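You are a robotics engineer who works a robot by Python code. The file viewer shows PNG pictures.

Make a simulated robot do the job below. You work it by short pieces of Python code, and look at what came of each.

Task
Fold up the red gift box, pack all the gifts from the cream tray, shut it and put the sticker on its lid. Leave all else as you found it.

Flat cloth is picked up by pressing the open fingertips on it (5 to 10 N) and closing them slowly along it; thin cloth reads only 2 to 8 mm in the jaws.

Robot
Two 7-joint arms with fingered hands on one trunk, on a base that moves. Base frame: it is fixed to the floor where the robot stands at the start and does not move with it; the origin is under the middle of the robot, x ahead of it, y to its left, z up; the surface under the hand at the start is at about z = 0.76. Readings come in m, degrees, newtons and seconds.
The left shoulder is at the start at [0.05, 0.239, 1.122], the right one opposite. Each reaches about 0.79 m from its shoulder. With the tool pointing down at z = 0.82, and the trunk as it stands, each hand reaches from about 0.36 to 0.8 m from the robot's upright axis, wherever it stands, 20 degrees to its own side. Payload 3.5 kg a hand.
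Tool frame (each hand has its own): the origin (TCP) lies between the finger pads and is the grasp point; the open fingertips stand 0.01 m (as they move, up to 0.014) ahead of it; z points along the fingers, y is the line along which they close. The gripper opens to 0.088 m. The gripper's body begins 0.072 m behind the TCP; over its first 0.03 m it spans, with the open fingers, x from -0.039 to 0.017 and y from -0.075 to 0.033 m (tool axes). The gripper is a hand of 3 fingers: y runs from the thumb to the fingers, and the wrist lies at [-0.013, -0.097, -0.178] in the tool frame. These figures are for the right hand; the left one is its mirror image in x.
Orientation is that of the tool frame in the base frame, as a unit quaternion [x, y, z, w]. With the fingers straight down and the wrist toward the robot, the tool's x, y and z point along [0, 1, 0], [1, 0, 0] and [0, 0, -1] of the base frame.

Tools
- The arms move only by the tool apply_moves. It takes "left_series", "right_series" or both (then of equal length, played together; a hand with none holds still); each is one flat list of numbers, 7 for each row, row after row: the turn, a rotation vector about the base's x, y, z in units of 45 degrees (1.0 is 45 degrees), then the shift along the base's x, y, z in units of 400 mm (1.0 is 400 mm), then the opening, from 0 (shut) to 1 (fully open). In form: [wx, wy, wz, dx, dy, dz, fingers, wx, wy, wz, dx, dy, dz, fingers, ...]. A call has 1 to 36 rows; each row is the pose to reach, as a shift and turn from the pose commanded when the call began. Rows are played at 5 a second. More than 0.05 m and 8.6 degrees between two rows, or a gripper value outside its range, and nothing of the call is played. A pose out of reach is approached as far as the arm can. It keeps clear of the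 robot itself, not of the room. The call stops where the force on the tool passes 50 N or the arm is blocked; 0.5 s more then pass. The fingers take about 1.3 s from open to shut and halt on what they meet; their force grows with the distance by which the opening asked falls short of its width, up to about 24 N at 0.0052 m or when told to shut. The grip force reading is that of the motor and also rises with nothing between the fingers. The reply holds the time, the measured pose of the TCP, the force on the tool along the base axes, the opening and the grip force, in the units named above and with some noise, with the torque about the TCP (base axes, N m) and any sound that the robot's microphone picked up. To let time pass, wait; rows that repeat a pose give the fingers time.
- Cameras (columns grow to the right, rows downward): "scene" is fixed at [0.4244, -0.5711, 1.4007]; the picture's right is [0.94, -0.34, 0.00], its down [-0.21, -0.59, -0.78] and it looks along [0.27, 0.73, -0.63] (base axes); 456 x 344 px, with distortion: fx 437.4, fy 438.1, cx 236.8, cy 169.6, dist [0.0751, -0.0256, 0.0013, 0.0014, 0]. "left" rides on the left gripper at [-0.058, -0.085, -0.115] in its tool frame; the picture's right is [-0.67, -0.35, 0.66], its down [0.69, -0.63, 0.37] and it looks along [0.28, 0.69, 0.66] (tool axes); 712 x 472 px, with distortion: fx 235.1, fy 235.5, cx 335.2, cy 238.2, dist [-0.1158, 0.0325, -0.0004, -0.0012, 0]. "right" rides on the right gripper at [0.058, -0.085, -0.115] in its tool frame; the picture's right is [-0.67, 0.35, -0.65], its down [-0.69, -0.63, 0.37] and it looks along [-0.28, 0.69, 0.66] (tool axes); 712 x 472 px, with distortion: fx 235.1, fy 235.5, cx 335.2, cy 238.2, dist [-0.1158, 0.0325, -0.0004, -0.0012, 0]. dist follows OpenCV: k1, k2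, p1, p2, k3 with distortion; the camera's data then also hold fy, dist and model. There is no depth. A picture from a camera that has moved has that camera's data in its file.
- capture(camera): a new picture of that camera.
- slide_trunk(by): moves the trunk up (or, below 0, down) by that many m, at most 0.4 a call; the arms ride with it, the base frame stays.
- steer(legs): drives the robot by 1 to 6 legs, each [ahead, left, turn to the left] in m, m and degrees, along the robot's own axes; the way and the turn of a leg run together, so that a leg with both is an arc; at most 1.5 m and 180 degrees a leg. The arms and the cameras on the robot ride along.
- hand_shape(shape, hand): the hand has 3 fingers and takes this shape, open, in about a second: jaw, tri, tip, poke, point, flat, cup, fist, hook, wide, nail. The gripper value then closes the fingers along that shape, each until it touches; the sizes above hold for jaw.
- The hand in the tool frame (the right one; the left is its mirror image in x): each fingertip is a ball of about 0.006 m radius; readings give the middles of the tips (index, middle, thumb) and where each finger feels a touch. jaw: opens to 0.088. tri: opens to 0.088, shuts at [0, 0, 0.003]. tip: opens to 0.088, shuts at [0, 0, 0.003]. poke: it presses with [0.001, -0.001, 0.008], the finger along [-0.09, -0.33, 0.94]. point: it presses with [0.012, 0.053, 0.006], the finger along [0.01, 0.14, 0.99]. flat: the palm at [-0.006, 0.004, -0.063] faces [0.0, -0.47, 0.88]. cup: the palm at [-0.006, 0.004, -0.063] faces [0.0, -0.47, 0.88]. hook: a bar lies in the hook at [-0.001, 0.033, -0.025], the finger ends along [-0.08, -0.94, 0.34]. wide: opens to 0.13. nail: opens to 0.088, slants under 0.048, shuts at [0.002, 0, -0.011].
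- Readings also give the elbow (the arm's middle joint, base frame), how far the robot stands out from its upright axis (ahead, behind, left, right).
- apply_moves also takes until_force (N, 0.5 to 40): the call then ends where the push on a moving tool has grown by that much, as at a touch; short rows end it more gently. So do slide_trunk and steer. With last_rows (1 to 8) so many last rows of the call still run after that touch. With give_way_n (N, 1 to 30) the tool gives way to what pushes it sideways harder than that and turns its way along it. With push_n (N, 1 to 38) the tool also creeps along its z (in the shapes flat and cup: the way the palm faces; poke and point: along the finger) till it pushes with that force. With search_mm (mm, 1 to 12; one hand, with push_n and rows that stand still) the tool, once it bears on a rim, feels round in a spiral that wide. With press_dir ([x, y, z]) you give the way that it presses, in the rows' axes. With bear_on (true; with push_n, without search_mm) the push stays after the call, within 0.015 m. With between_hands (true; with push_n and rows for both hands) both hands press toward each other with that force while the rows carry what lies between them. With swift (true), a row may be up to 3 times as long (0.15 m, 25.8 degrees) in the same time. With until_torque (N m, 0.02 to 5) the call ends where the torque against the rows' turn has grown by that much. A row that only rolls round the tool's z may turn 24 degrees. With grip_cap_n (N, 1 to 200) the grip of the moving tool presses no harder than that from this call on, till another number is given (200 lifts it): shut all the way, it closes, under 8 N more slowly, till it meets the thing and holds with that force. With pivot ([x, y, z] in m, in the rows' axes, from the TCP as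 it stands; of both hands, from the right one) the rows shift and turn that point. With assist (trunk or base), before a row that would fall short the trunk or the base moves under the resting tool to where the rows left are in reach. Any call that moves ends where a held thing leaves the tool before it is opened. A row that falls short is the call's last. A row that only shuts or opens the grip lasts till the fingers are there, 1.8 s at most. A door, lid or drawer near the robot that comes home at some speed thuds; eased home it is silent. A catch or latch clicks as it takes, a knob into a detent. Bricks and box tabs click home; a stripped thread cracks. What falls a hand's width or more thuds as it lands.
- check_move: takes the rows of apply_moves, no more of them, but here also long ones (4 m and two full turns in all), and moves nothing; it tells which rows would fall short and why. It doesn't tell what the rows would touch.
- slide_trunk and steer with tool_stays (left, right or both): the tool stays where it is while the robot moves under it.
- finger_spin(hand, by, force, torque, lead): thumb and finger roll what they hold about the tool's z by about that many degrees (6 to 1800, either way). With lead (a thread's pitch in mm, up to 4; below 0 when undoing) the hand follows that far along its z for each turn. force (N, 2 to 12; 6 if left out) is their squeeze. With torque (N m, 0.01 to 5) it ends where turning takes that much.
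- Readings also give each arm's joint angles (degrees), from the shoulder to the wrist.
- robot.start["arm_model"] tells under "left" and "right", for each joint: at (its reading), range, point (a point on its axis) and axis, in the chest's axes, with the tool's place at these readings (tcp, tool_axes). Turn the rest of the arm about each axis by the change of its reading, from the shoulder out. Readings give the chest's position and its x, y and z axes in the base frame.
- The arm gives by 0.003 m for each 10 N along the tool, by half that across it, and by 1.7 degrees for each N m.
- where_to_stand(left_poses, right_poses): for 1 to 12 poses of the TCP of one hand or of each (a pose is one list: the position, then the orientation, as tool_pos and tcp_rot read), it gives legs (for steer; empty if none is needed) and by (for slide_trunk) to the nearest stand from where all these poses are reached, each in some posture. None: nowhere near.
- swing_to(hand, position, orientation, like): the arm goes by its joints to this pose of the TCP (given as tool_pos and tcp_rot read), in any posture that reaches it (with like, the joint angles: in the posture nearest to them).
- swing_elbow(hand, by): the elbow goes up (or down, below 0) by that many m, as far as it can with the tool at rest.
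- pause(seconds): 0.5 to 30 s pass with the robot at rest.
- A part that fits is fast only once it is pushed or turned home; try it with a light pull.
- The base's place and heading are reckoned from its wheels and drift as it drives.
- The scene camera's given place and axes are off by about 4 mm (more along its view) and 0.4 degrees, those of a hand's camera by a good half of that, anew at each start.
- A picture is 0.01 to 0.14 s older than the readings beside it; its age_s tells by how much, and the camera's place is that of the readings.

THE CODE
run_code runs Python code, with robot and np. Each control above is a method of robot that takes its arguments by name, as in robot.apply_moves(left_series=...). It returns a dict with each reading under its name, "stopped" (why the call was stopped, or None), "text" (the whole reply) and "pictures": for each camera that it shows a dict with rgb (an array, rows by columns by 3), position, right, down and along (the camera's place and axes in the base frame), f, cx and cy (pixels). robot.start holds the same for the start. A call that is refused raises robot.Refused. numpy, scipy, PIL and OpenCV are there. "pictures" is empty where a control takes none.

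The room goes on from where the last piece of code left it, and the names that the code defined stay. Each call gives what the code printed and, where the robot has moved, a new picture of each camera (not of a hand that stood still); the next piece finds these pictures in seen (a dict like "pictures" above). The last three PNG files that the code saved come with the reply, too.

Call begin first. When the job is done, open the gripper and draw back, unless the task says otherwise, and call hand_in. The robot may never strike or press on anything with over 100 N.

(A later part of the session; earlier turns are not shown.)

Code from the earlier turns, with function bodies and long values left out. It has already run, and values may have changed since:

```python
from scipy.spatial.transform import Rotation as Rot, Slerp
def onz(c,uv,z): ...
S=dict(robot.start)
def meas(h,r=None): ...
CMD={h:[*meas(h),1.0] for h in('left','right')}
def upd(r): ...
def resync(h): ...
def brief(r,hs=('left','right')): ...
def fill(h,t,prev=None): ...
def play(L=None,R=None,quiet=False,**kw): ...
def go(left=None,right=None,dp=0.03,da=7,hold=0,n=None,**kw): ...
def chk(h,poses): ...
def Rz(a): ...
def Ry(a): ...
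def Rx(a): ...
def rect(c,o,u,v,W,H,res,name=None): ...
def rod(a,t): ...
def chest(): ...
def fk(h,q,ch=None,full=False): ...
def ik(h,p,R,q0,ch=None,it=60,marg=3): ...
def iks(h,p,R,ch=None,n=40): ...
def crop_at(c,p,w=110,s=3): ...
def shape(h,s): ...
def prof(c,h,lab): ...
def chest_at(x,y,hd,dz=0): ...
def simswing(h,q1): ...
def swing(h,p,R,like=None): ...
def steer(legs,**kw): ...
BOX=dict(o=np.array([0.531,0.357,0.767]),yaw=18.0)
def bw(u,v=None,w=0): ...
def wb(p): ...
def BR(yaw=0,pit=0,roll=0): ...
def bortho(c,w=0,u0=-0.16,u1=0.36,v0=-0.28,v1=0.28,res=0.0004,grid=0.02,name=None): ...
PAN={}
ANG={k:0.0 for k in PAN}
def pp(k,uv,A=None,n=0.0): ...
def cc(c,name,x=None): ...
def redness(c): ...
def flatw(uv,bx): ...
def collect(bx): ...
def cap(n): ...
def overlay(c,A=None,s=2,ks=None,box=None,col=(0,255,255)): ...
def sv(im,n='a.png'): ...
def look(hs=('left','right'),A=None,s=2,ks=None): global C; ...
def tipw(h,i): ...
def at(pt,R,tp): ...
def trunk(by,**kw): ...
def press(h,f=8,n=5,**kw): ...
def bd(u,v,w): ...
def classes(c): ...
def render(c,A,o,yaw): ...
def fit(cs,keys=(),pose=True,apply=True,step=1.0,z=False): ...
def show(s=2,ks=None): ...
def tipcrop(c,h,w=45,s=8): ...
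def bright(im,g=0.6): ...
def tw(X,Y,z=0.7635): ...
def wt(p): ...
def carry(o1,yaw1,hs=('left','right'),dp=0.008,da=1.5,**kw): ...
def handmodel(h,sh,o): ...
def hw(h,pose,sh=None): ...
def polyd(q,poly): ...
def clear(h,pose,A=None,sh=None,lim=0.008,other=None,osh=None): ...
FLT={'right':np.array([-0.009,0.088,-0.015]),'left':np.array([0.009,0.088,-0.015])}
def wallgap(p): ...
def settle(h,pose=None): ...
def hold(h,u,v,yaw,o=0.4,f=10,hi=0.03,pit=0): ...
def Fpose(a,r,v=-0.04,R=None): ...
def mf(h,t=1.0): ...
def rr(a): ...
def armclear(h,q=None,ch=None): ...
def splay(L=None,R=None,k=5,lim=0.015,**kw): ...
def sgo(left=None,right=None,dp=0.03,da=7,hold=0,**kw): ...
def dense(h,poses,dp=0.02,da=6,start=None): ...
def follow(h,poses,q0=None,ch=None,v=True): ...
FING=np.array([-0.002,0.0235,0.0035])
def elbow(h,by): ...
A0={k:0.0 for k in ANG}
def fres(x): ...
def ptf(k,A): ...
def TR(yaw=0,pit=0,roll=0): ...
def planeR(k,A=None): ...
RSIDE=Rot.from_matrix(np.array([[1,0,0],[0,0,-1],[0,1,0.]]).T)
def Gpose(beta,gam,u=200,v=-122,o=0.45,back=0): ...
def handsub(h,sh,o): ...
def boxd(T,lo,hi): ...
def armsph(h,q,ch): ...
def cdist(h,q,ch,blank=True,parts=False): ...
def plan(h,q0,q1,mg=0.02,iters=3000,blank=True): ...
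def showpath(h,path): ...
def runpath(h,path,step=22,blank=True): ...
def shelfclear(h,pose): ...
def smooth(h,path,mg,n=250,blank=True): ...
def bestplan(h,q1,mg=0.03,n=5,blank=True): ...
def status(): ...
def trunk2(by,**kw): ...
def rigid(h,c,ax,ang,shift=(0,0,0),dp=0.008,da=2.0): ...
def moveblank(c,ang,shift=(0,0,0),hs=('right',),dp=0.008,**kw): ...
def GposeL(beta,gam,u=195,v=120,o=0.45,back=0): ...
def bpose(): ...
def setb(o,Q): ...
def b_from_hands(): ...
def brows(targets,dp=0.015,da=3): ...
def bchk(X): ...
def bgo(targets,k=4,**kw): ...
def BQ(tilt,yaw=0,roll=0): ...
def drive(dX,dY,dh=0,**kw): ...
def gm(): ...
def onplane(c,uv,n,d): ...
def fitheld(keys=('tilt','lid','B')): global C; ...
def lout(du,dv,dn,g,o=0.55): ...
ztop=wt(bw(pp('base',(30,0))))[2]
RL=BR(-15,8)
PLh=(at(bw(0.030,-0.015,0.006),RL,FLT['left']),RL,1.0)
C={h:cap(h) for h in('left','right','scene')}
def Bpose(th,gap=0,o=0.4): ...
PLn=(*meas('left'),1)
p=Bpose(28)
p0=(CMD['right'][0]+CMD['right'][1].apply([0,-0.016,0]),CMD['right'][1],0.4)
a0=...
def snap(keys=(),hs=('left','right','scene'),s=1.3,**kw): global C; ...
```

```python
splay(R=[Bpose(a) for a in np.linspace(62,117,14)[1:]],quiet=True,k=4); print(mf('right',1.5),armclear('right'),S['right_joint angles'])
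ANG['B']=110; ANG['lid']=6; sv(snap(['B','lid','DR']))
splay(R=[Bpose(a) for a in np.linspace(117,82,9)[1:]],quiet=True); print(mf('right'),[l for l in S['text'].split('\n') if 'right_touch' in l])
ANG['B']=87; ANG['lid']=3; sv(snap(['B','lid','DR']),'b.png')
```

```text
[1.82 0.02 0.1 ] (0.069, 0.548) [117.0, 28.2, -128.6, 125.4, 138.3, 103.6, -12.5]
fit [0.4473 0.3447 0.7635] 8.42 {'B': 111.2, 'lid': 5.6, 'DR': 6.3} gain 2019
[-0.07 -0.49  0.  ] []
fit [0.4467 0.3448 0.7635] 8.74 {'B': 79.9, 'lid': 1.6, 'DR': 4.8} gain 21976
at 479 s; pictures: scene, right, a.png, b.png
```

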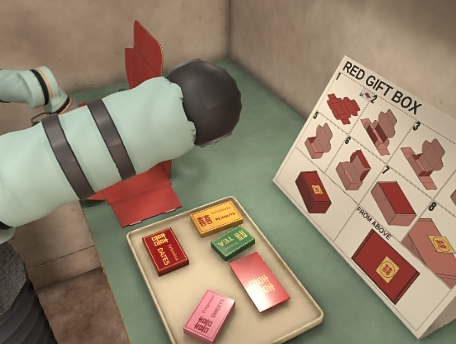

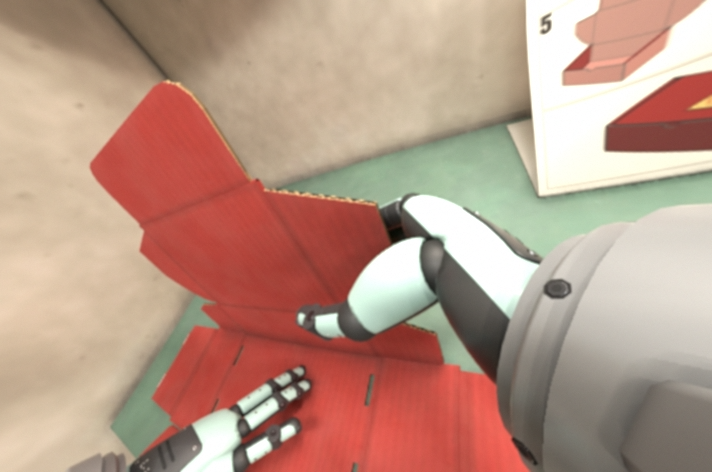

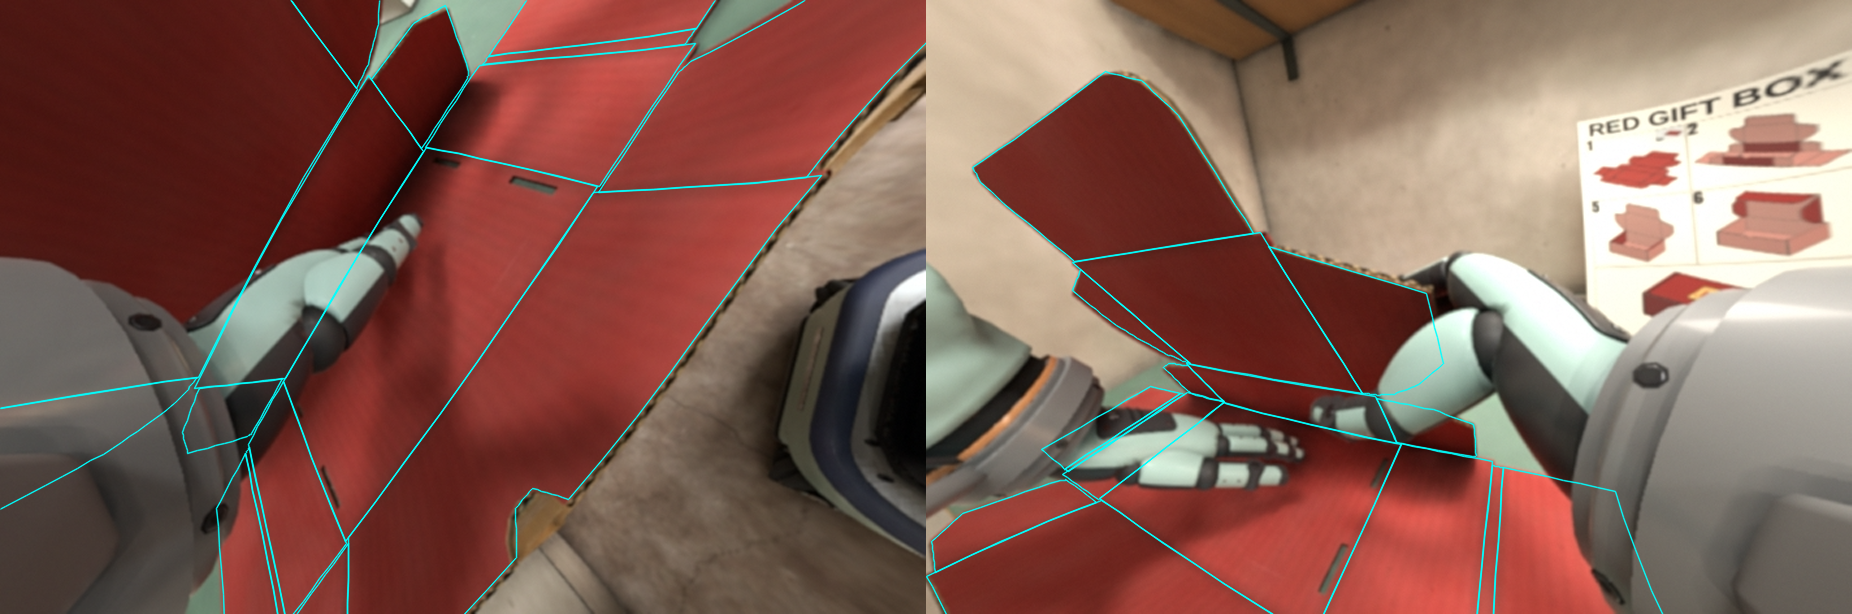

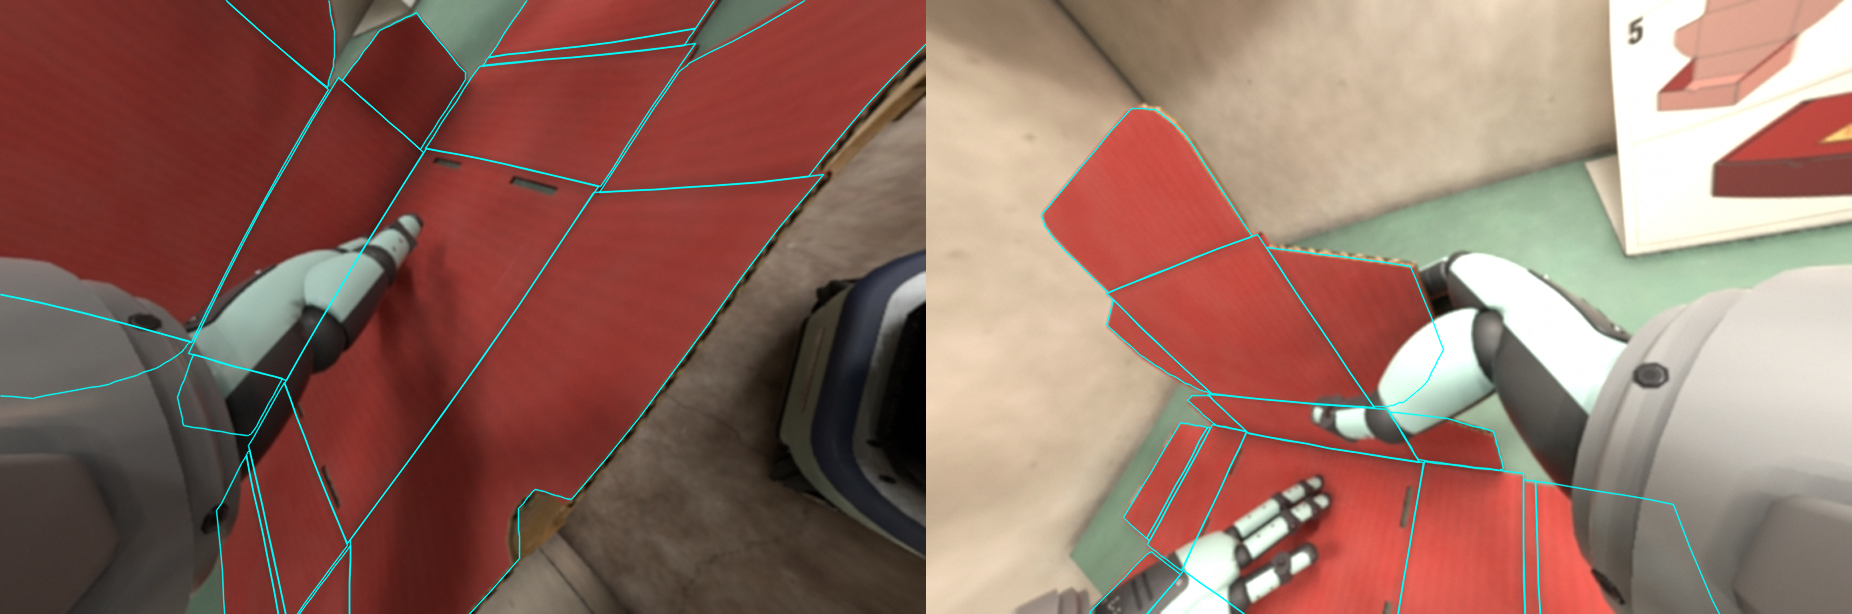

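```python
import inspect
print(PAN)
print(ANG)
print(BOX)
status()
```

```text
{'base': (None, None, None, [(-69.048, -109.368), (69.048, -109.368), (69.048, 109.368), (-69.048, 109.368)]), 'F': ('base', (-69.048, 0.0), (-1, 0), [(-69.048, -105.84), (-141.12, -105.84), (-141.12, -11.088000000000001), (-131.04, -4.032), (-131.04, 4.032), (-141.12, 11.088000000000001), (-141.12, 105.84), (-69.048, 105.84)]), 'B': ('base', (69.048, 0.0), (1, 0), [(69.048, -105.84), (142.12800000000001, -105.84), (142.12800000000001, 105.84), (69.048, 105.84)]), 'lid': ('B', (143.136, 0.0), (1, 0), [(143.136, -96.264), (277.2, -96.264), (277.2, 96.264), (143.136, 96.264)]), 'T': ('lid', (277.2, 0.0), (1, 0), [(277.2, -92.736), (324.576, -92.736), (336.672, -86.688), (342.72, -74.592), (342.72, 74.592), (336.672, 86.688), (324.576, 92.736), (277.2, 92.736)]), 'eFL': ('F', (0.0, 105.84), (0, 1), [(-72.576, 105.84), (-72.576, 167.328), (-75.6, 170.352), (-123.984, 170.352), (-136.08, 145.152), (-139.104, 105.84)]), 'eBL': ('B', (0.0, 105.84), (0, 1), [(72.576, 105.84), (72.576, 167.328), (75.6, 170.352), (123.984, 170.352), (136.08, 145.152), (139.104, 105.84)]), 'SL': ('base', (0.0, 109.368), (0, 1), [(-70.056, 109.368), (-70.056, 182.448), (70.056, 182.448), (70.056, 109.368)]), 'sL': ('SL', (0.0, 182.448), (0, 1), [(-66.024, 182.448), (-66.024, 190.008), (66.024, 190.008), (66.024, 182.448)]), 'IL': ('sL', (0.0, 190.008), (0, 1), [(-66.024, 190.008), (-63.504, 260.064), (63.504, 260.064), (66.024, 190.008)]), 'DL': ('lid', (0.0, 96.264), (0, 1), [(144.144, 96.264), (147.168, 108.864), (156.24, 123.984), (176.4, 144.144), (203.616, 161.28), (248.976, 161.28), (270.144, 96.264)]), 'eFR': ('F', (0.0, -105.84), (0, -1), [(-72.576, -105.84), (-72.576, -167.328), (-75.6, -170.352), (-123.984, -170.352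), (-136.08, -145.152), (-139.104, -105.84)]), 'eBR': ('B', (0.0, -105.84), (0, -1), [(72.576, -105.84), (72.576, -167.328), (75.6, -170.352), (123.984, -170.352), (136.08, -145.152), (139.104, -105.84)]), 'SR': ('base', (0.0, -109.368), (0, -1), [(-70.056, -109.368), (-70.056, -182.448), (70.056, -182.448), (70.056, -109.368)]), 'sR': ('SR', (0.0, -182.448), (0, -1), [(-66.024, -182.448), (-66.024, -190.008), (66.024, -190.008), (66.024, -182.448)]), 'IR': ('sR', (0.0, -190.008), (0, -1), [(-66.024, -190.008), (-63.504, -260.064), (63.504, -260.064), (66.024, -190.008)]), 'DR': ('lid', (0.0, -96.264), (0, -1), [(144.144, -96.264), (147.168, -108.864), (156.24, -123.984), (176.4, -144.144), (203.616, -161.28), (248.976, -161.28), (270.144, -96.264)])}
{'base': 0.0, 'F': np.float64(26.184951268939095), 'B': np.float64(79.9337208182872), 'lid': np.float64(1.572570669446239), 'T': 0, 'eFL': 0.0, 'eBL': 0.0, 'SL': 0.0, 'sL': 0.0, 'IL': 0.0, 'DL': 0, 'eFR': 0.0, 'eBR': 0.0, 'SR': 0.0, 'sR': 0.0, 'IR': 0.0, 'DR': np.float64(4.844603859740873), 'tilt': 0, 'roll': 0}
{'o': array([0.44672067, 0.34479472, 0.7635    ]), 'yaw': np.float64(8.74132243583411)}
left [0.44  0.271 0.76 ] [ 43.  57. -42. 121.  70. -82.  55.] {'unit': -0.005, 'wall': 0.071, 'floor': 0.76, 'base': 0.546, 'torso': 0.228, 'blank': -0.009}
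right [0.568 0.157 0.898] [ 110.   48. -116.  115.  157.   53.   17.] {'unit': 0.098, 'wall': 0.452, 'floor': 0.88, 'base': 0.635, 'torso': 0.22, 'blank': 0.086}
at 479 s; pictures: none, as the robot has not moved
```

```python
import linecache
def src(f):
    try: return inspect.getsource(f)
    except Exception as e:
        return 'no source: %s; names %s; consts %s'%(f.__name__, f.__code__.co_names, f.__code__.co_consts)
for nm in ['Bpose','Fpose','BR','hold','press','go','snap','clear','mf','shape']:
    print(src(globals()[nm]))
im=snap(('B','lid','F'))
sv(im,'a.png')
print(ANG,BOX)
```

```text
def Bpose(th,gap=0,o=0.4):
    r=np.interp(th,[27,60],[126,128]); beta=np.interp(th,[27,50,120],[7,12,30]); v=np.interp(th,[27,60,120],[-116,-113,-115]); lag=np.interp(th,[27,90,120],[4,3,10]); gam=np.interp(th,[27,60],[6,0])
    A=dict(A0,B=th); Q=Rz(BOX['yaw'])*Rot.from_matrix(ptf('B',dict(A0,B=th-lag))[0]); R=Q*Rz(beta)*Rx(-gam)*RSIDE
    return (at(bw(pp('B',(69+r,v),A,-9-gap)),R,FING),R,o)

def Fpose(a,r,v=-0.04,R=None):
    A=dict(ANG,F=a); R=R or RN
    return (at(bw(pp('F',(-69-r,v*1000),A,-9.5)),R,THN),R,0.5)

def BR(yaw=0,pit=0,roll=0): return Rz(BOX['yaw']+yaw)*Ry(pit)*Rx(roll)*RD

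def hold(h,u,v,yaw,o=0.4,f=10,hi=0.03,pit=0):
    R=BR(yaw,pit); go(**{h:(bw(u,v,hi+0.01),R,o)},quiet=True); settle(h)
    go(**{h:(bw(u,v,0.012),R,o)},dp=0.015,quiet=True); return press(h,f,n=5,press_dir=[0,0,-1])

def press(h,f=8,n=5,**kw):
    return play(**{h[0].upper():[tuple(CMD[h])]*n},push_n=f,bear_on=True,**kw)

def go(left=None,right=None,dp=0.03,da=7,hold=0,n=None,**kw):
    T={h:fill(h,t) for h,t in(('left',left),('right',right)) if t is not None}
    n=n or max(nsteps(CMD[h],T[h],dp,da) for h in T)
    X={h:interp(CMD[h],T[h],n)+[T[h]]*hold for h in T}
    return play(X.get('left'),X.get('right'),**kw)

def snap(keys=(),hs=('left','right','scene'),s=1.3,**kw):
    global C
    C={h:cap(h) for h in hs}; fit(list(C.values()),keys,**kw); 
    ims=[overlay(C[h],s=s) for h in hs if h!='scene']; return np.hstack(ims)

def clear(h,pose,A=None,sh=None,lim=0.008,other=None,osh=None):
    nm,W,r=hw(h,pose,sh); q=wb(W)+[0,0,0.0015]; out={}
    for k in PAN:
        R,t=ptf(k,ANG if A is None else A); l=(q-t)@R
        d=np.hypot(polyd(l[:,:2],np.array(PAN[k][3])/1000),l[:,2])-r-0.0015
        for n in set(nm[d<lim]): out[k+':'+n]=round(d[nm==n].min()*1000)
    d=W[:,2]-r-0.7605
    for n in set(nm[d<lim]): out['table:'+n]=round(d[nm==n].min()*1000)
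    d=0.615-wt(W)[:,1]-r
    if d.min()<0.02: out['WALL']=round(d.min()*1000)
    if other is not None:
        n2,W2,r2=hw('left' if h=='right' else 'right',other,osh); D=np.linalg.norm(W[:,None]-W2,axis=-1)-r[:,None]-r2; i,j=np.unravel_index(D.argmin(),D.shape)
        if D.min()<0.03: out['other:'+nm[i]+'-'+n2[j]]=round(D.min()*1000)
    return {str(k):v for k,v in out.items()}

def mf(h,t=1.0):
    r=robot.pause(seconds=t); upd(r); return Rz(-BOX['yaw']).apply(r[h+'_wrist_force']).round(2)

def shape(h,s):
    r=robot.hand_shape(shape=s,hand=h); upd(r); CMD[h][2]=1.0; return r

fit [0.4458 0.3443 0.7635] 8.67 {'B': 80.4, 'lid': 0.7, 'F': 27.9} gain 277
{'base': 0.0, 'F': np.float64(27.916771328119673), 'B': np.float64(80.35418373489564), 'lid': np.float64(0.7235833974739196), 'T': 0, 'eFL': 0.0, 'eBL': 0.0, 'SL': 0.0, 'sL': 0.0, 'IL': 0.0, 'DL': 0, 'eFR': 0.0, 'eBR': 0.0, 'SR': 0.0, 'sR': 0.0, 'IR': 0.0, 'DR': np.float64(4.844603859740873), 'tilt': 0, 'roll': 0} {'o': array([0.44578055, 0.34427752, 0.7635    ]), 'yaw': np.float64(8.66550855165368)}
at 479 s; pictures: a.png
```

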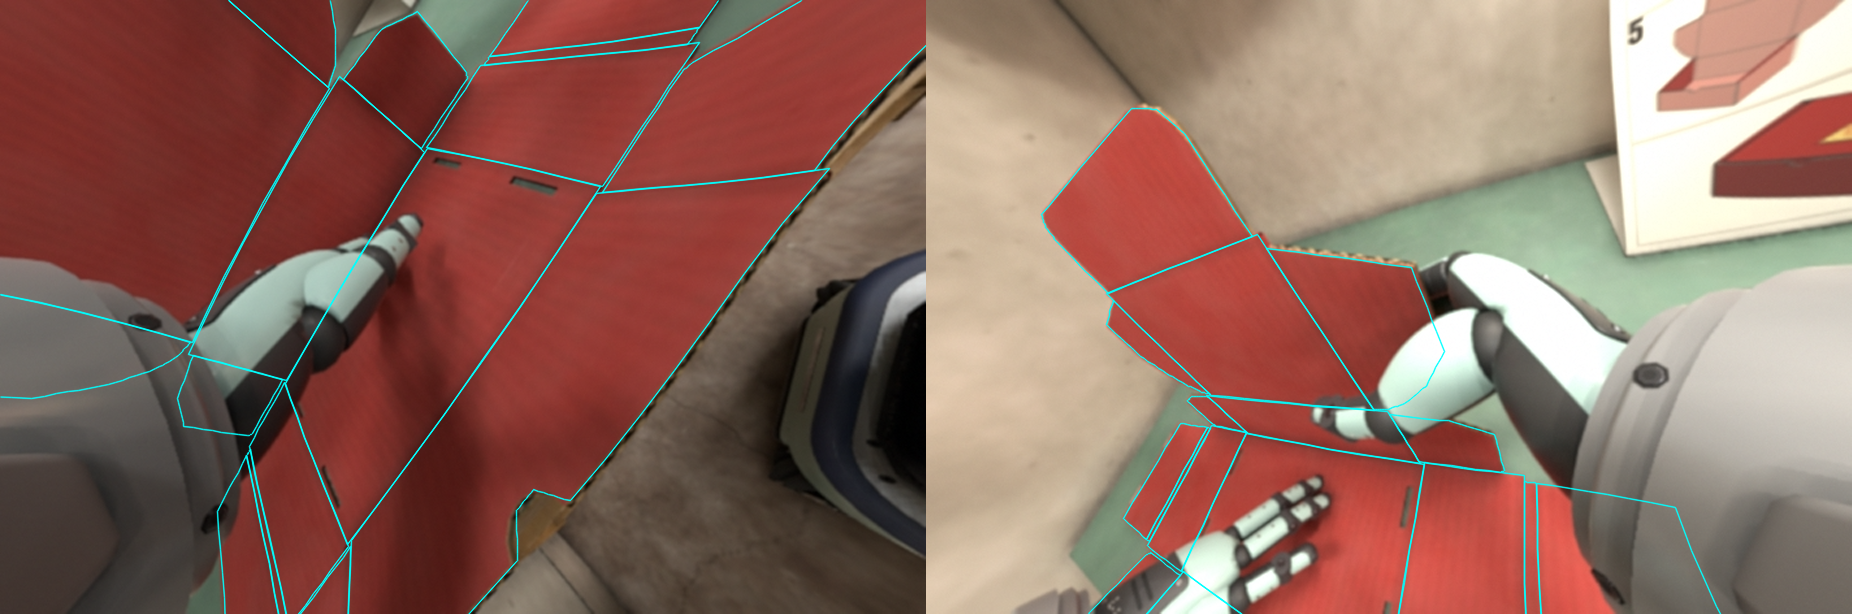

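```python
sv(overlay(C['scene'],s=3),'a.png')
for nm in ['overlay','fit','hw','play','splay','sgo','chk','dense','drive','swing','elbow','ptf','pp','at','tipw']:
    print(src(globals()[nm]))
for th in (100,111,118,125,130):
    for lid in (0,6):
        A=dict(ANG,B=th,lid=lid)
        print(th,lid,clear('left',CMD['left'],A,'flat',lim=0.03))
```

```text
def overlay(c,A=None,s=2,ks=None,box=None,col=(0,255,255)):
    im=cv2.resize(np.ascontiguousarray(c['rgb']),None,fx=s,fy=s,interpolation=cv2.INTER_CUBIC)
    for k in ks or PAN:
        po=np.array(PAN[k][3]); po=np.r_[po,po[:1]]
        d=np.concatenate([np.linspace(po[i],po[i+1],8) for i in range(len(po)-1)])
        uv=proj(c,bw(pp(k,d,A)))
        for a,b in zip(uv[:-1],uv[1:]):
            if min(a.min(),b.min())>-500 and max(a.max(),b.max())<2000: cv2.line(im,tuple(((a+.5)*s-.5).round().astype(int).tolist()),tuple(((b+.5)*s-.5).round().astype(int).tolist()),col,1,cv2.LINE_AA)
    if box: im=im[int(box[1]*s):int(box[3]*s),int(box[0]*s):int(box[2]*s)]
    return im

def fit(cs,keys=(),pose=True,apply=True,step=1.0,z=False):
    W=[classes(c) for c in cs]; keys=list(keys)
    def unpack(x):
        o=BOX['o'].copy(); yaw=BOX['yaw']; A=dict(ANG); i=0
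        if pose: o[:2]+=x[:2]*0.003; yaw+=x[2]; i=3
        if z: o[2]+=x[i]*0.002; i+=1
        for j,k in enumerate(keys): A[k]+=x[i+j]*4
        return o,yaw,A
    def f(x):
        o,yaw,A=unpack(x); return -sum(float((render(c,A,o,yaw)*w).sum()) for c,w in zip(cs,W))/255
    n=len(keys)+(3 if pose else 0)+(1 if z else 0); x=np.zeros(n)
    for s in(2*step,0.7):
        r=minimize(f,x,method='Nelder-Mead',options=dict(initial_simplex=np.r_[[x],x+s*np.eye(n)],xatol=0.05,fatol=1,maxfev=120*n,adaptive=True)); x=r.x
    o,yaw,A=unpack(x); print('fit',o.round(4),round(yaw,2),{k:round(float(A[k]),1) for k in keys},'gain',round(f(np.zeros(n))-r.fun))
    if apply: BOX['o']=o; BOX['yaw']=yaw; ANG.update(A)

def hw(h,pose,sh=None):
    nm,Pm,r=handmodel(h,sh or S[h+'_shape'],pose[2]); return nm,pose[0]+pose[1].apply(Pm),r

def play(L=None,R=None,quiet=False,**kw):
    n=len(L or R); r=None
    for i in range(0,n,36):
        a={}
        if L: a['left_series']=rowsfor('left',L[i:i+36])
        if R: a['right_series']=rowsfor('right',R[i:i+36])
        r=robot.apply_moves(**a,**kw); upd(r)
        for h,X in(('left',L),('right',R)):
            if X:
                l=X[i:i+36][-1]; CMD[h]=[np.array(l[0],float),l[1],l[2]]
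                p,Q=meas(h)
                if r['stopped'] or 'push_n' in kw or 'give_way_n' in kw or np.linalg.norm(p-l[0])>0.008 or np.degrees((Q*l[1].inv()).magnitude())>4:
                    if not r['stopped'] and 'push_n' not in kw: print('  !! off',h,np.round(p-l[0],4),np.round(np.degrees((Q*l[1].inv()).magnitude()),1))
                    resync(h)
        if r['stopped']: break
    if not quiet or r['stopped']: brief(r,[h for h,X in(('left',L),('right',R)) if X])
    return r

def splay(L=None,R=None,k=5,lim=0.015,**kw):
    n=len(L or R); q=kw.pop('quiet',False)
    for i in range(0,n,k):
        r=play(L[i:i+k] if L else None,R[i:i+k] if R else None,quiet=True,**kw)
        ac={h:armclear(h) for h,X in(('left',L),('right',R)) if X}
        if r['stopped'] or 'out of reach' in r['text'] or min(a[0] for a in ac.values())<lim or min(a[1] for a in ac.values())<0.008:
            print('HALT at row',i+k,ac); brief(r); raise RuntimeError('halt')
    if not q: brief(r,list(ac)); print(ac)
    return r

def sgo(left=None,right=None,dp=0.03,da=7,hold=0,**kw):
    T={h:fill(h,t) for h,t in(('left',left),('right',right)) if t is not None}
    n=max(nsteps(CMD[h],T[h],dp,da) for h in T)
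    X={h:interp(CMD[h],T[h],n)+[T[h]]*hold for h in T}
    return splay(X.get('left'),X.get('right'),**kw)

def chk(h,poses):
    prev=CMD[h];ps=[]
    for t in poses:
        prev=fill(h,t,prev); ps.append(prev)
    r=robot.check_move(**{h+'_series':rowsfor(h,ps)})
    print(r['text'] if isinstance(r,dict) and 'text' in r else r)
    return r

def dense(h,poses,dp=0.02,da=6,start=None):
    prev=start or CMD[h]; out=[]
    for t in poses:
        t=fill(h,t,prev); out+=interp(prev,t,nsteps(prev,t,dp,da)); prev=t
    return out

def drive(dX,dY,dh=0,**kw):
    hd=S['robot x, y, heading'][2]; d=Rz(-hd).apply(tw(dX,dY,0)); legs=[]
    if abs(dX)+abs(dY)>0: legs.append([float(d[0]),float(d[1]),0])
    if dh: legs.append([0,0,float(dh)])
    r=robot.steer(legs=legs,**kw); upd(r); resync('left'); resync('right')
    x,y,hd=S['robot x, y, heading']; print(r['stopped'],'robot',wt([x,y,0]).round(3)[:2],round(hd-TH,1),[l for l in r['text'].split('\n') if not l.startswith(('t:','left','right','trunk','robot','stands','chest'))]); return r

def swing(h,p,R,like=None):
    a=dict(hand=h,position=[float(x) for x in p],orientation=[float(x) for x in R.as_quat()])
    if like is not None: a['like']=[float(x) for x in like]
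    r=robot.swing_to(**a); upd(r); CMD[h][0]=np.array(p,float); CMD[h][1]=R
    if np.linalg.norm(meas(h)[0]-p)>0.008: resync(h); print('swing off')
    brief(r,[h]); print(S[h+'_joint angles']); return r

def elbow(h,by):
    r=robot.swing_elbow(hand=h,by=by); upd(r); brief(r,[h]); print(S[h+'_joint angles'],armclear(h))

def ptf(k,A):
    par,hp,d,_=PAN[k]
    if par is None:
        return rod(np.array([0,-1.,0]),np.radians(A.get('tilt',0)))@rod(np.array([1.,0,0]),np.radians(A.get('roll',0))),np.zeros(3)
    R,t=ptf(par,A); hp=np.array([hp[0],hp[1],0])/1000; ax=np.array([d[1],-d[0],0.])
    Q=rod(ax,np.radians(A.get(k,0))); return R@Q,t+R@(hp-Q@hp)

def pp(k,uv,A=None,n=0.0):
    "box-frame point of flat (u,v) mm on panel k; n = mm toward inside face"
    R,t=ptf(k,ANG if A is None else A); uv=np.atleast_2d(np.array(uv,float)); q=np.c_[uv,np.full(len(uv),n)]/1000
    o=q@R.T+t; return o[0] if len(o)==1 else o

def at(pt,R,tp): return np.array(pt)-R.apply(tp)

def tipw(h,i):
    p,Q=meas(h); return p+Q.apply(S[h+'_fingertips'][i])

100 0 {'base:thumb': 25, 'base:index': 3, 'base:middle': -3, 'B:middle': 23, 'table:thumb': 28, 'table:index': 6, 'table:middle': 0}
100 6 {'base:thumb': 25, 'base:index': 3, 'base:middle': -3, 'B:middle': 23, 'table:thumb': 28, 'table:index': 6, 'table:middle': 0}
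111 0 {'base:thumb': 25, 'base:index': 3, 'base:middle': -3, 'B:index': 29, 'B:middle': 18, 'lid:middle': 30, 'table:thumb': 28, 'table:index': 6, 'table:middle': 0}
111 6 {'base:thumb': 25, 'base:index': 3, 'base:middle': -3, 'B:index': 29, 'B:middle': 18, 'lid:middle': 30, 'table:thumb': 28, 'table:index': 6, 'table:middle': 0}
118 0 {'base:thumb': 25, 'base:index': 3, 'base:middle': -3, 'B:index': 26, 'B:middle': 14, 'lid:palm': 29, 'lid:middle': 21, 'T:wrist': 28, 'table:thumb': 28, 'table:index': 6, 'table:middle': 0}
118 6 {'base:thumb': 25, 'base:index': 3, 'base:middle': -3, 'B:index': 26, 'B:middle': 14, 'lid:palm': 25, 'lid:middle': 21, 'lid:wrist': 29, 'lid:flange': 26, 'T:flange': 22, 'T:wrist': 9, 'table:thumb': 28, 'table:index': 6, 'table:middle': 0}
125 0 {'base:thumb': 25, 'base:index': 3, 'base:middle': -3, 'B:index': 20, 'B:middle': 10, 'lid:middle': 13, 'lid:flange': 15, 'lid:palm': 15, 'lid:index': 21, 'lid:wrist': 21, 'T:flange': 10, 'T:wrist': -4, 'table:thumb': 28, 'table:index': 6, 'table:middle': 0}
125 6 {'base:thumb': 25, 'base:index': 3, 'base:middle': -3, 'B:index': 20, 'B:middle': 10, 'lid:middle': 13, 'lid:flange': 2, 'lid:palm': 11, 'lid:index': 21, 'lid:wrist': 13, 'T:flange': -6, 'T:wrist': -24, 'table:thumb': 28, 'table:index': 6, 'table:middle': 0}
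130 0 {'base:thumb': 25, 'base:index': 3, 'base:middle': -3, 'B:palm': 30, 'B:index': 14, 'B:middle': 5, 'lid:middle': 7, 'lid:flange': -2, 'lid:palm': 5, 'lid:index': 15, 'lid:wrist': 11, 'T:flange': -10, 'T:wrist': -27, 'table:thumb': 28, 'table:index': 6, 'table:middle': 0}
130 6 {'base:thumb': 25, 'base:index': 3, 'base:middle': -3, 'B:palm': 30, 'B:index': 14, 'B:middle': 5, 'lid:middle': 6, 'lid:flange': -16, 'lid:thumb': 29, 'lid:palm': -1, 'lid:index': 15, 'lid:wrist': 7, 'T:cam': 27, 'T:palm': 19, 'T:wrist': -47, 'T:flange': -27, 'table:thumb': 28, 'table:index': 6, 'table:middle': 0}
at 479 s; pictures: a.png
```

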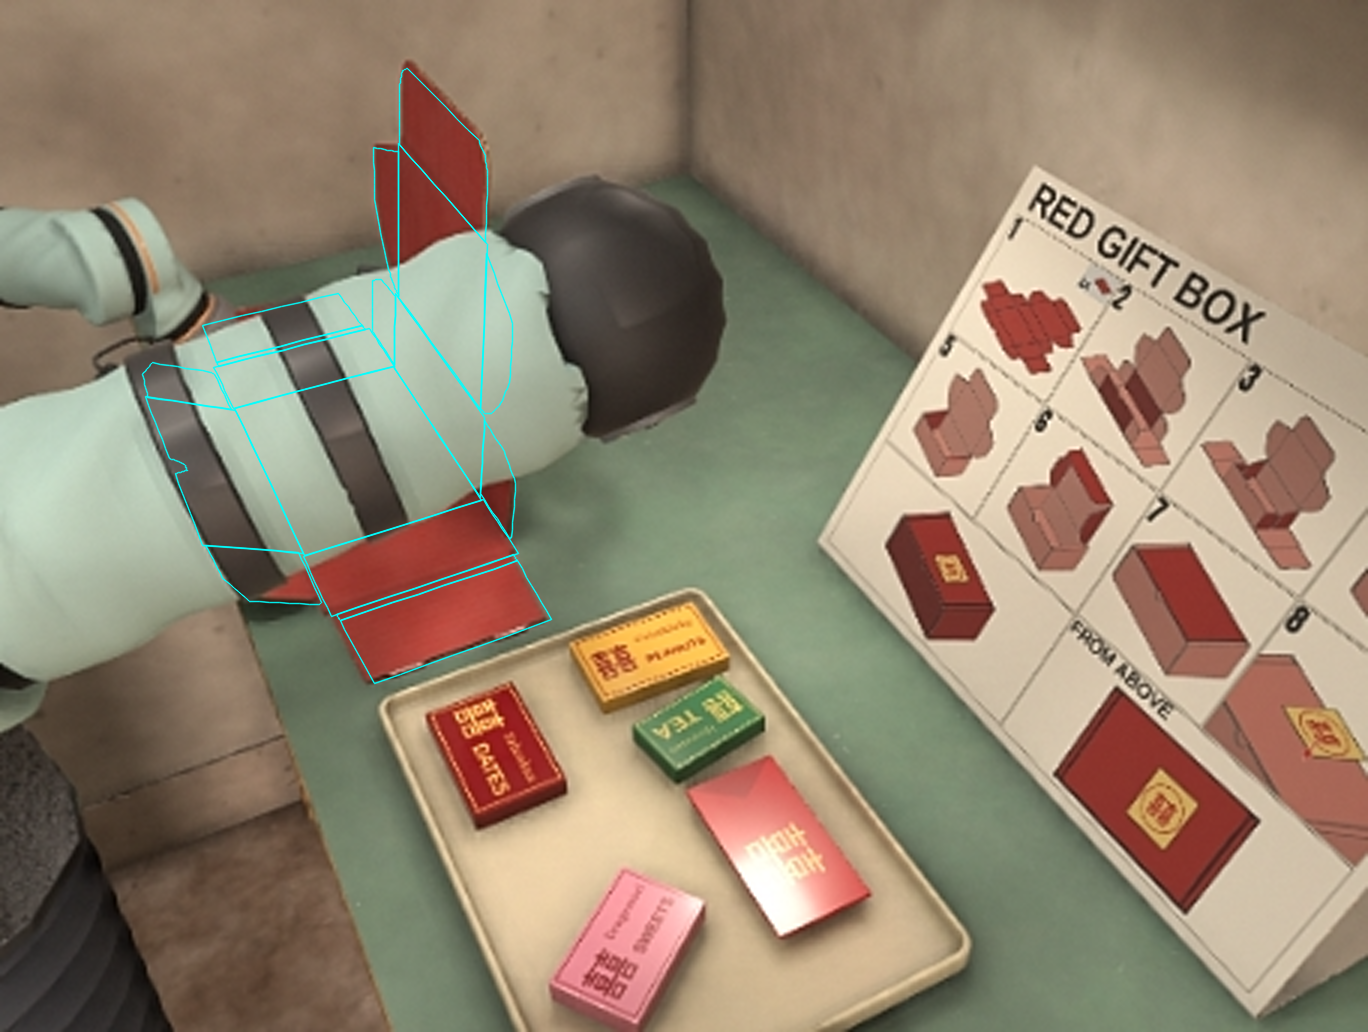

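```python
r=robot.pause(seconds=1); upd(r); print(r['text'])
for th in (82,90,100,110,118,125):
    P=Bpose(th); print(th,wb(P[0]).round(3),clear('right',P,dict(ANG,B=th-4),'jaw',lim=0.012,other=CMD['left'],osh='flat'))
chk('right',[Bpose(t) for t in (90,100,110,118,125)])
print(S['left_joint angles'],S['right_joint angles'])
```

```text
t: 479.8
left_tool_pos: [0.3945, 0.3338, 0.76]
left_tcp_rot: [0.741, 0.669, -0.036, -0.04]
left_wrist_force: [-2.5, 0.8, 12.0]
left_mean force: [-1.3, 0.53, 12.09]
left_still pressing with: 12
left_moment: [0.0, -1.09, 0.02]
left_opening: 0.0805
left_finger_force: 0.1
left_shape: flat
left_fingertips: [[-0.0101, 0.0809, -0.0205], [0.009, 0.0896, -0.016], [-0.034, 0.0479, -0.0384]]
left_touch: [-, [0.009, 0.0895, -0.0125], -]
left_joint angles: [43.2, 56.9, -41.8, 121.0, 69.8, -82.1, 54.8]
left_elbow: [0.0684, 0.4959, 0.9307]
right_tool_pos: [0.538, 0.2403, 0.8978]
right_tcp_rot: [0.573, 0.583, 0.314, -0.483]
right_wrist_force: [0.5, 0.3, 0.2]
right_mean force: [0.37, -0.24, -0.19]
right_moment: [0.01, 0.0, 0.03]
right_opening: 0.0352
right_finger_force: 0.2
right_shape: jaw
right_fingertips: [[0.0065, 0.0242, 0.0041], [-0.0091, 0.0238, 0.0038], [0.0, -0.024, 0.0029]]
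right_joint angles: [110.4, 48.2, -116.0, 115.3, 157.0, 52.8, 16.8]
right_elbow: [0.5369, -0.1558, 1.1484]
trunk travel left (down, up): [-0.162, 0.293]
robot x, y, heading: [0.0484, -0.0228, 26.0]
stands out: [0.601, 0.264, 0.529, 0.406]
chest position: [0.0834, -0.0036, 1.0798]
chest axes: [[0.8761, 0.4249, -0.2276], [-0.4364, 0.8997, -0.0003], [0.2047, 0.0996, 0.9737]]
82 [ 0.073 -0.116  0.133] {'lid:index': 8, 'DR:index': -5, 'DR:middle': -5}
90 [ 0.055 -0.116  0.132] {'lid:index': 8, 'DR:index': -5, 'DR:middle': -5}
100 [ 0.032 -0.117  0.129] {'lid:index': 8, 'DR:index': -5, 'DR:middle': -5}
110 [ 0.01  -0.117  0.122] {'lid:index': 8, 'DR:palm': 12, 'DR:index': -4, 'DR:middle': -4}
118 [-0.006 -0.117  0.113] {'lid:index': 8, 'DR:palm': 11, 'DR:index': -4, 'DR:middle': -4}
125 [-0.02  -0.117  0.103] {'lid:index': 8, 'DR:palm': 11, 'DR:index': -3, 'DR:middle': -4}
every row is in reach
right fingertips at the last pose, as now bent (base frame): [[0.464, 0.236, 0.882], [0.471, 0.228, 0.87], [0.424, 0.226, 0.857]]
[43.2, 56.9, -41.8, 121.0, 69.8, -82.1, 54.8] [110.4, 48.2, -116.0, 115.3, 157.0, 52.8, 16.8]
at 480 s; pictures: scene
```

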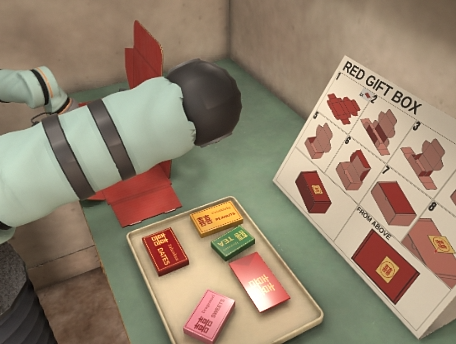

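```python
r=splay(R=[Bpose(t) for t in np.arange(86,123,4)]+[Bpose(122)]*2,k=4)
print(mf('right'),mf('left'))
ANG.update(B=116,lid=8)
im=snap(('B','lid','DR','T')); sv(im,'a.png'); sv(overlay(C['scene'],s=2),'b.png')
```

```text
t=483.7 stop=None
 r p=[0.4515, 0.2274, 0.8725] F=[1.4, 0.6, 0.8] M=[0.0, -0.04, 0.02] op=0.0348 gf=0.1 elb=[0.5068, -0.0543, 1.1341]
  left_touch: [-, [0.0088, 0.0895, -0.0134], -] | right_touch: [-, [-0.0097, 0.0185, 0.0042], -] | right joints allow a turn about the tool's z of: [180.0, -290.0]
{'right': (0.058, 0.548)}
[0.8  0.59 1.6 ] [-0.05 -0.3  12.3 ]
fit [0.4461 0.3445 0.7635] 8.66 {'B': 115.0, 'lid': 7.4, 'DR': 7.9, 'T': 1.9} gain 3349
at 486 s; pictures: scene, right, a.png, b.png
```

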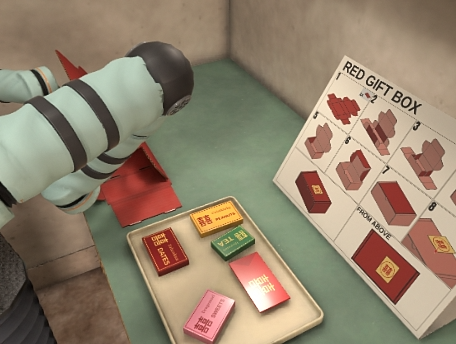

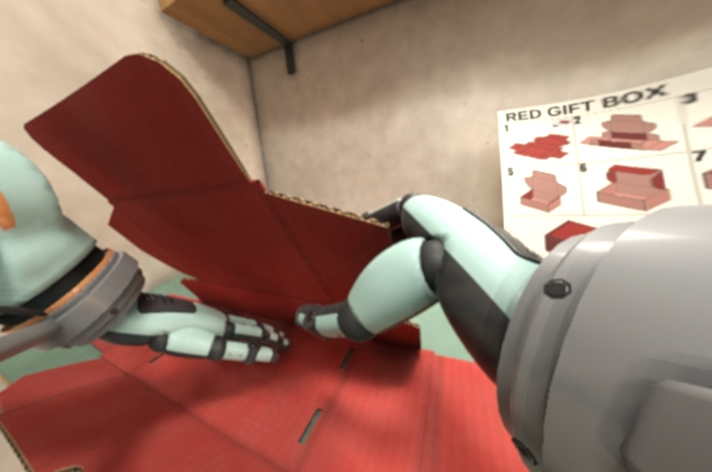

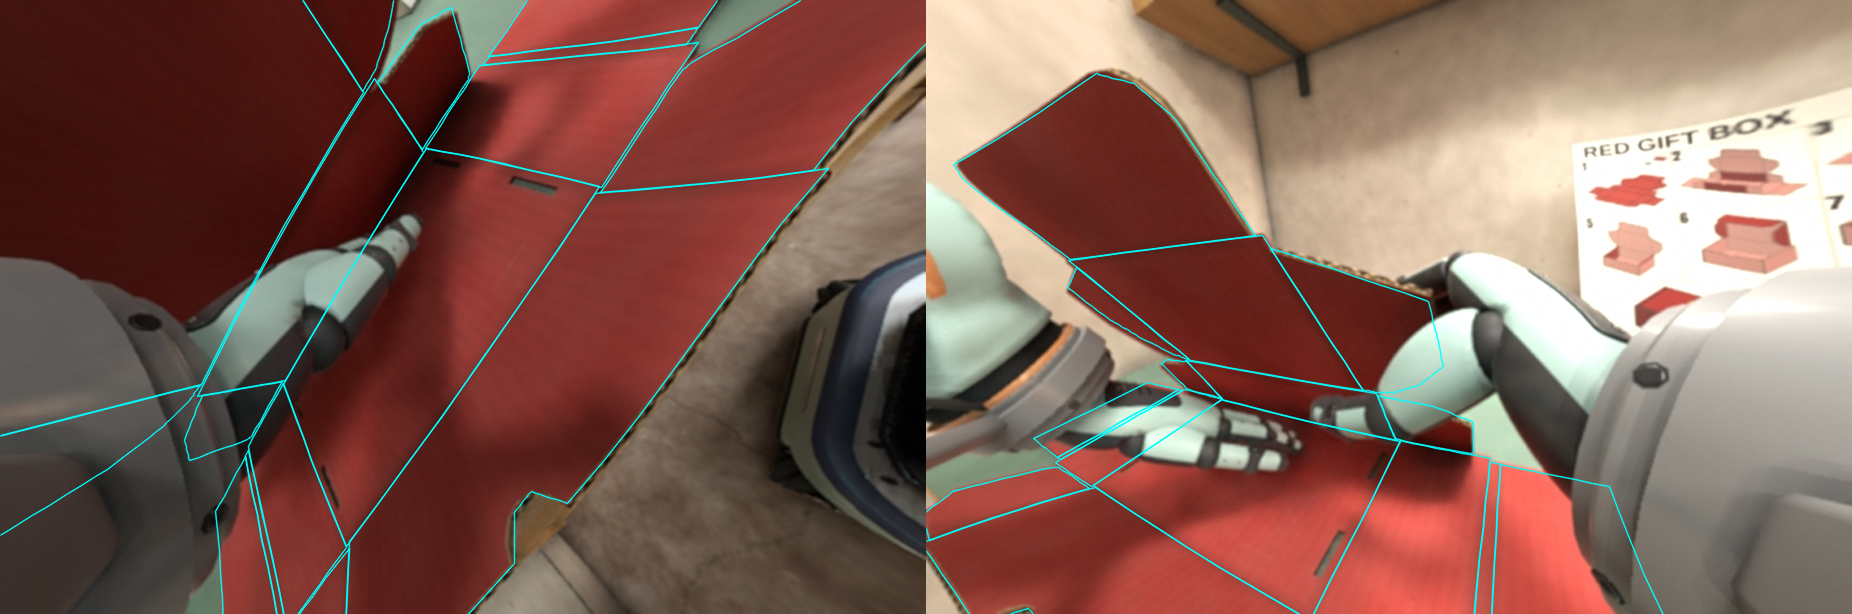

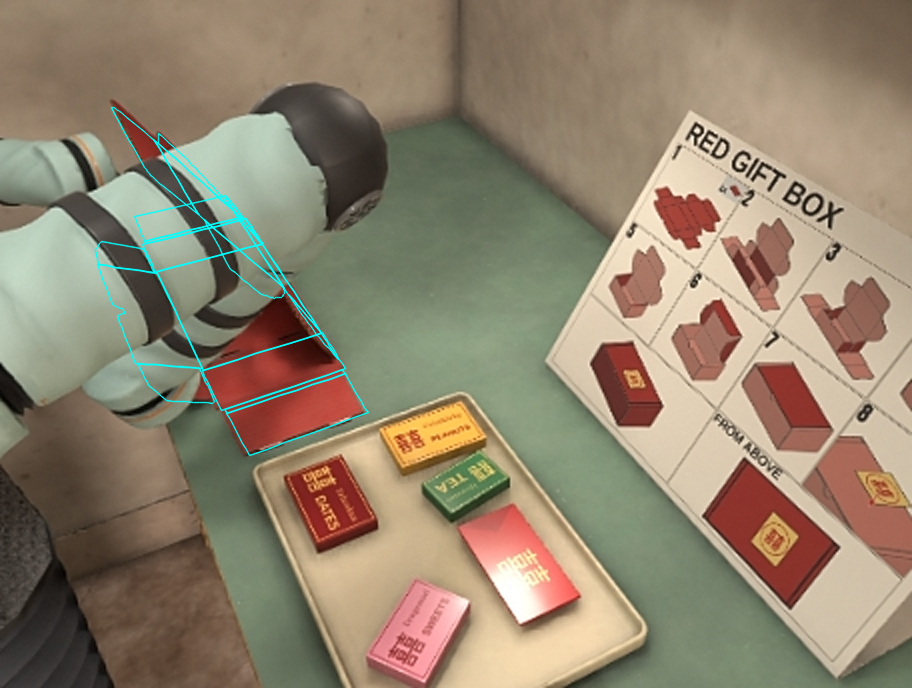

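```python
for th in (126,130):
    P=Bpose(th); print(th,wb(P[0]).round(3),clear('right',P,dict(ANG,B=th-7),'jaw',lim=0.02,other=CMD['left'],osh='flat'))
r=splay(R=[Bpose(t) for t in (124,126,128,130,130,130)],k=6)
print(mf('right',2),mf('left'))
ANG.update(B=122,lid=8)
im=snap(('B','lid','DR','T')); sv(im,'a.png')
```

```text
126 [-0.022 -0.117  0.102] {'lid:index': 8, 'lid:middle': 15, 'DR:palm': 12, 'DR:index': -3, 'DR:middle': -4}
130 [-0.028 -0.117  0.095] {'lid:index': 8, 'lid:middle': 15, 'DR:palm': 12, 'DR:index': -2, 'DR:middle': -4}
t=487.4 stop=None
 r p=[0.4377, 0.2247, 0.8608] F=[1.7, 0.2, 1.6] M=[0.03, -0.02, -0.02] op=0.0356 gf=0.1 elb=[0.4999, -0.0386, 1.1027]
  left_touch: [-, [0.0093, 0.0884, -0.0124], -] | right_touch: [[0.0052, 0.0186, 0.0044], [-0.0092, 0.0194, 0.0048], -] | right joints allow a turn about the tool's z of: [180.0, -220.0]
{'right': (0.034, 0.548)}
[ 1.27 -0.29  2.9 ] [-1.69  0.86 12.3 ]
fit [0.4455 0.345  0.7635] 8.76 {'B': 120.1, 'lid': 2.7, 'DR': 26.2, 'T': 18.8} gain 6231
at 490 s; pictures: scene, right, a.png
```

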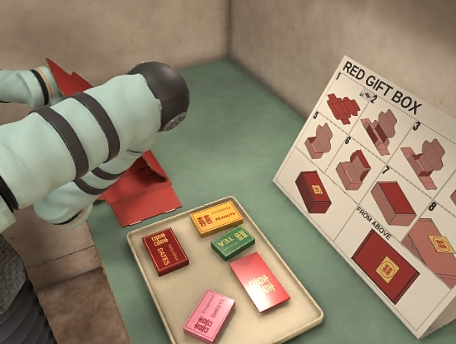

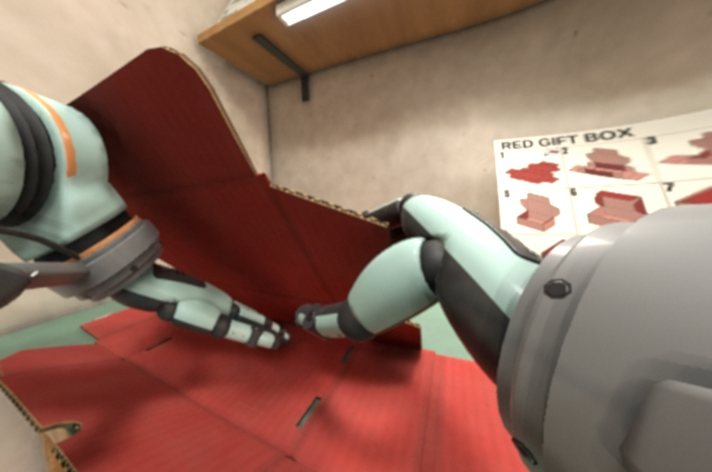

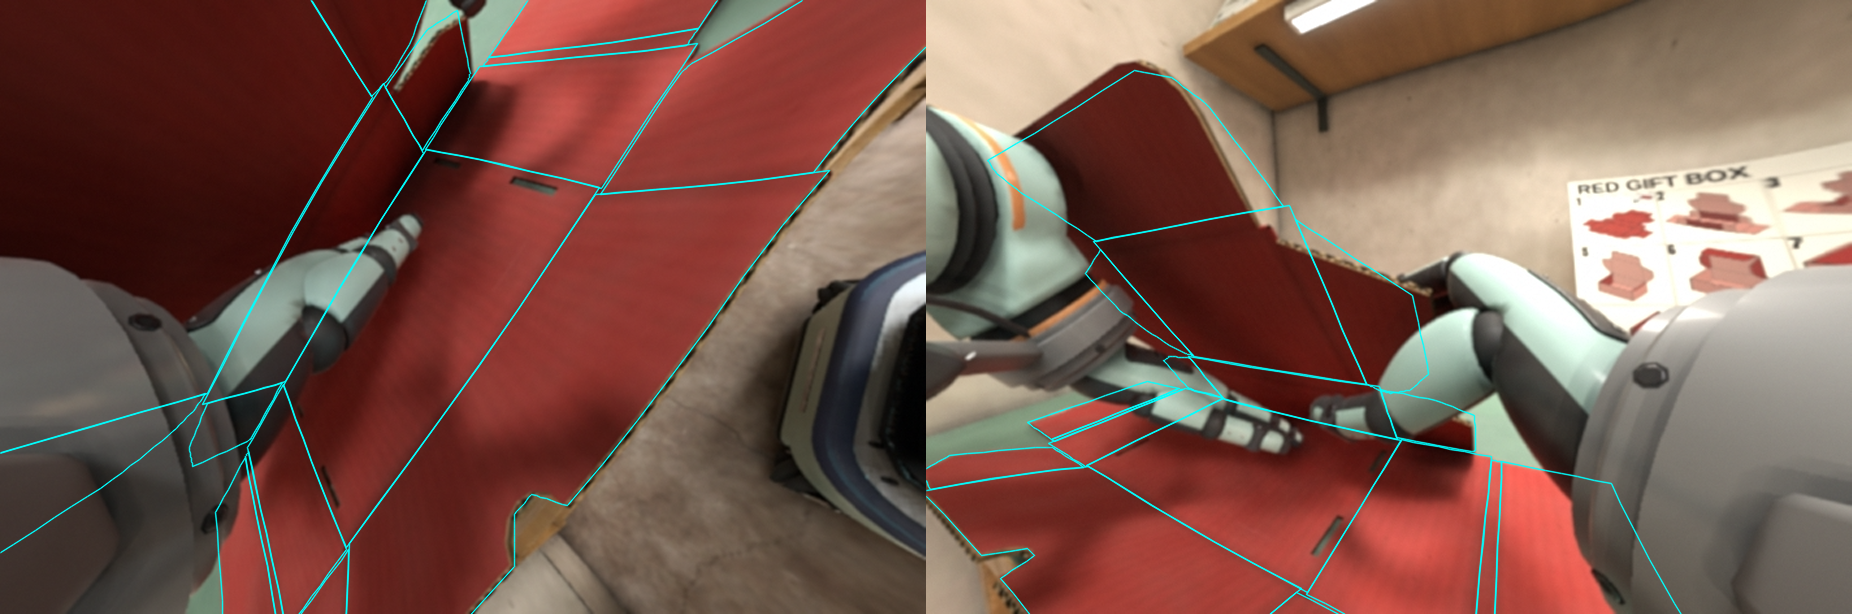

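```python
r=splay(R=[Bpose(t) for t in np.arange(126,85,-4)]+[Bpose(86)],k=6)
print(mf('right',1))
ANG.update(B=87,lid=1,DR=4,T=0)
im=snap(('B','lid','DR','T')); sv(im,'a.png')
```

```text
t=493.4 stop=None
 r p=[0.5269, 0.2408, 0.8986] F=[0.3, 0.4, -0.4] M=[-0.01, -0.01, 0.02] op=0.0351 gf=0.2 elb=[0.537, -0.1625, 1.1356]
  left_touch: [-, [0.0087, 0.0895, -0.0138], -] | right joints allow a turn about the tool's z of: [10.0, -360.0]
{'right': (0.099, 0.552)}
[-0.94 -0.87 -0.1 ]
fit [0.4459 0.3449 0.7635] 8.68 {'B': 96.1, 'lid': -0.2, 'DR': 3.9, 'T': -0.7} gain 26346
at 494 s; pictures: scene, right, a.png
```

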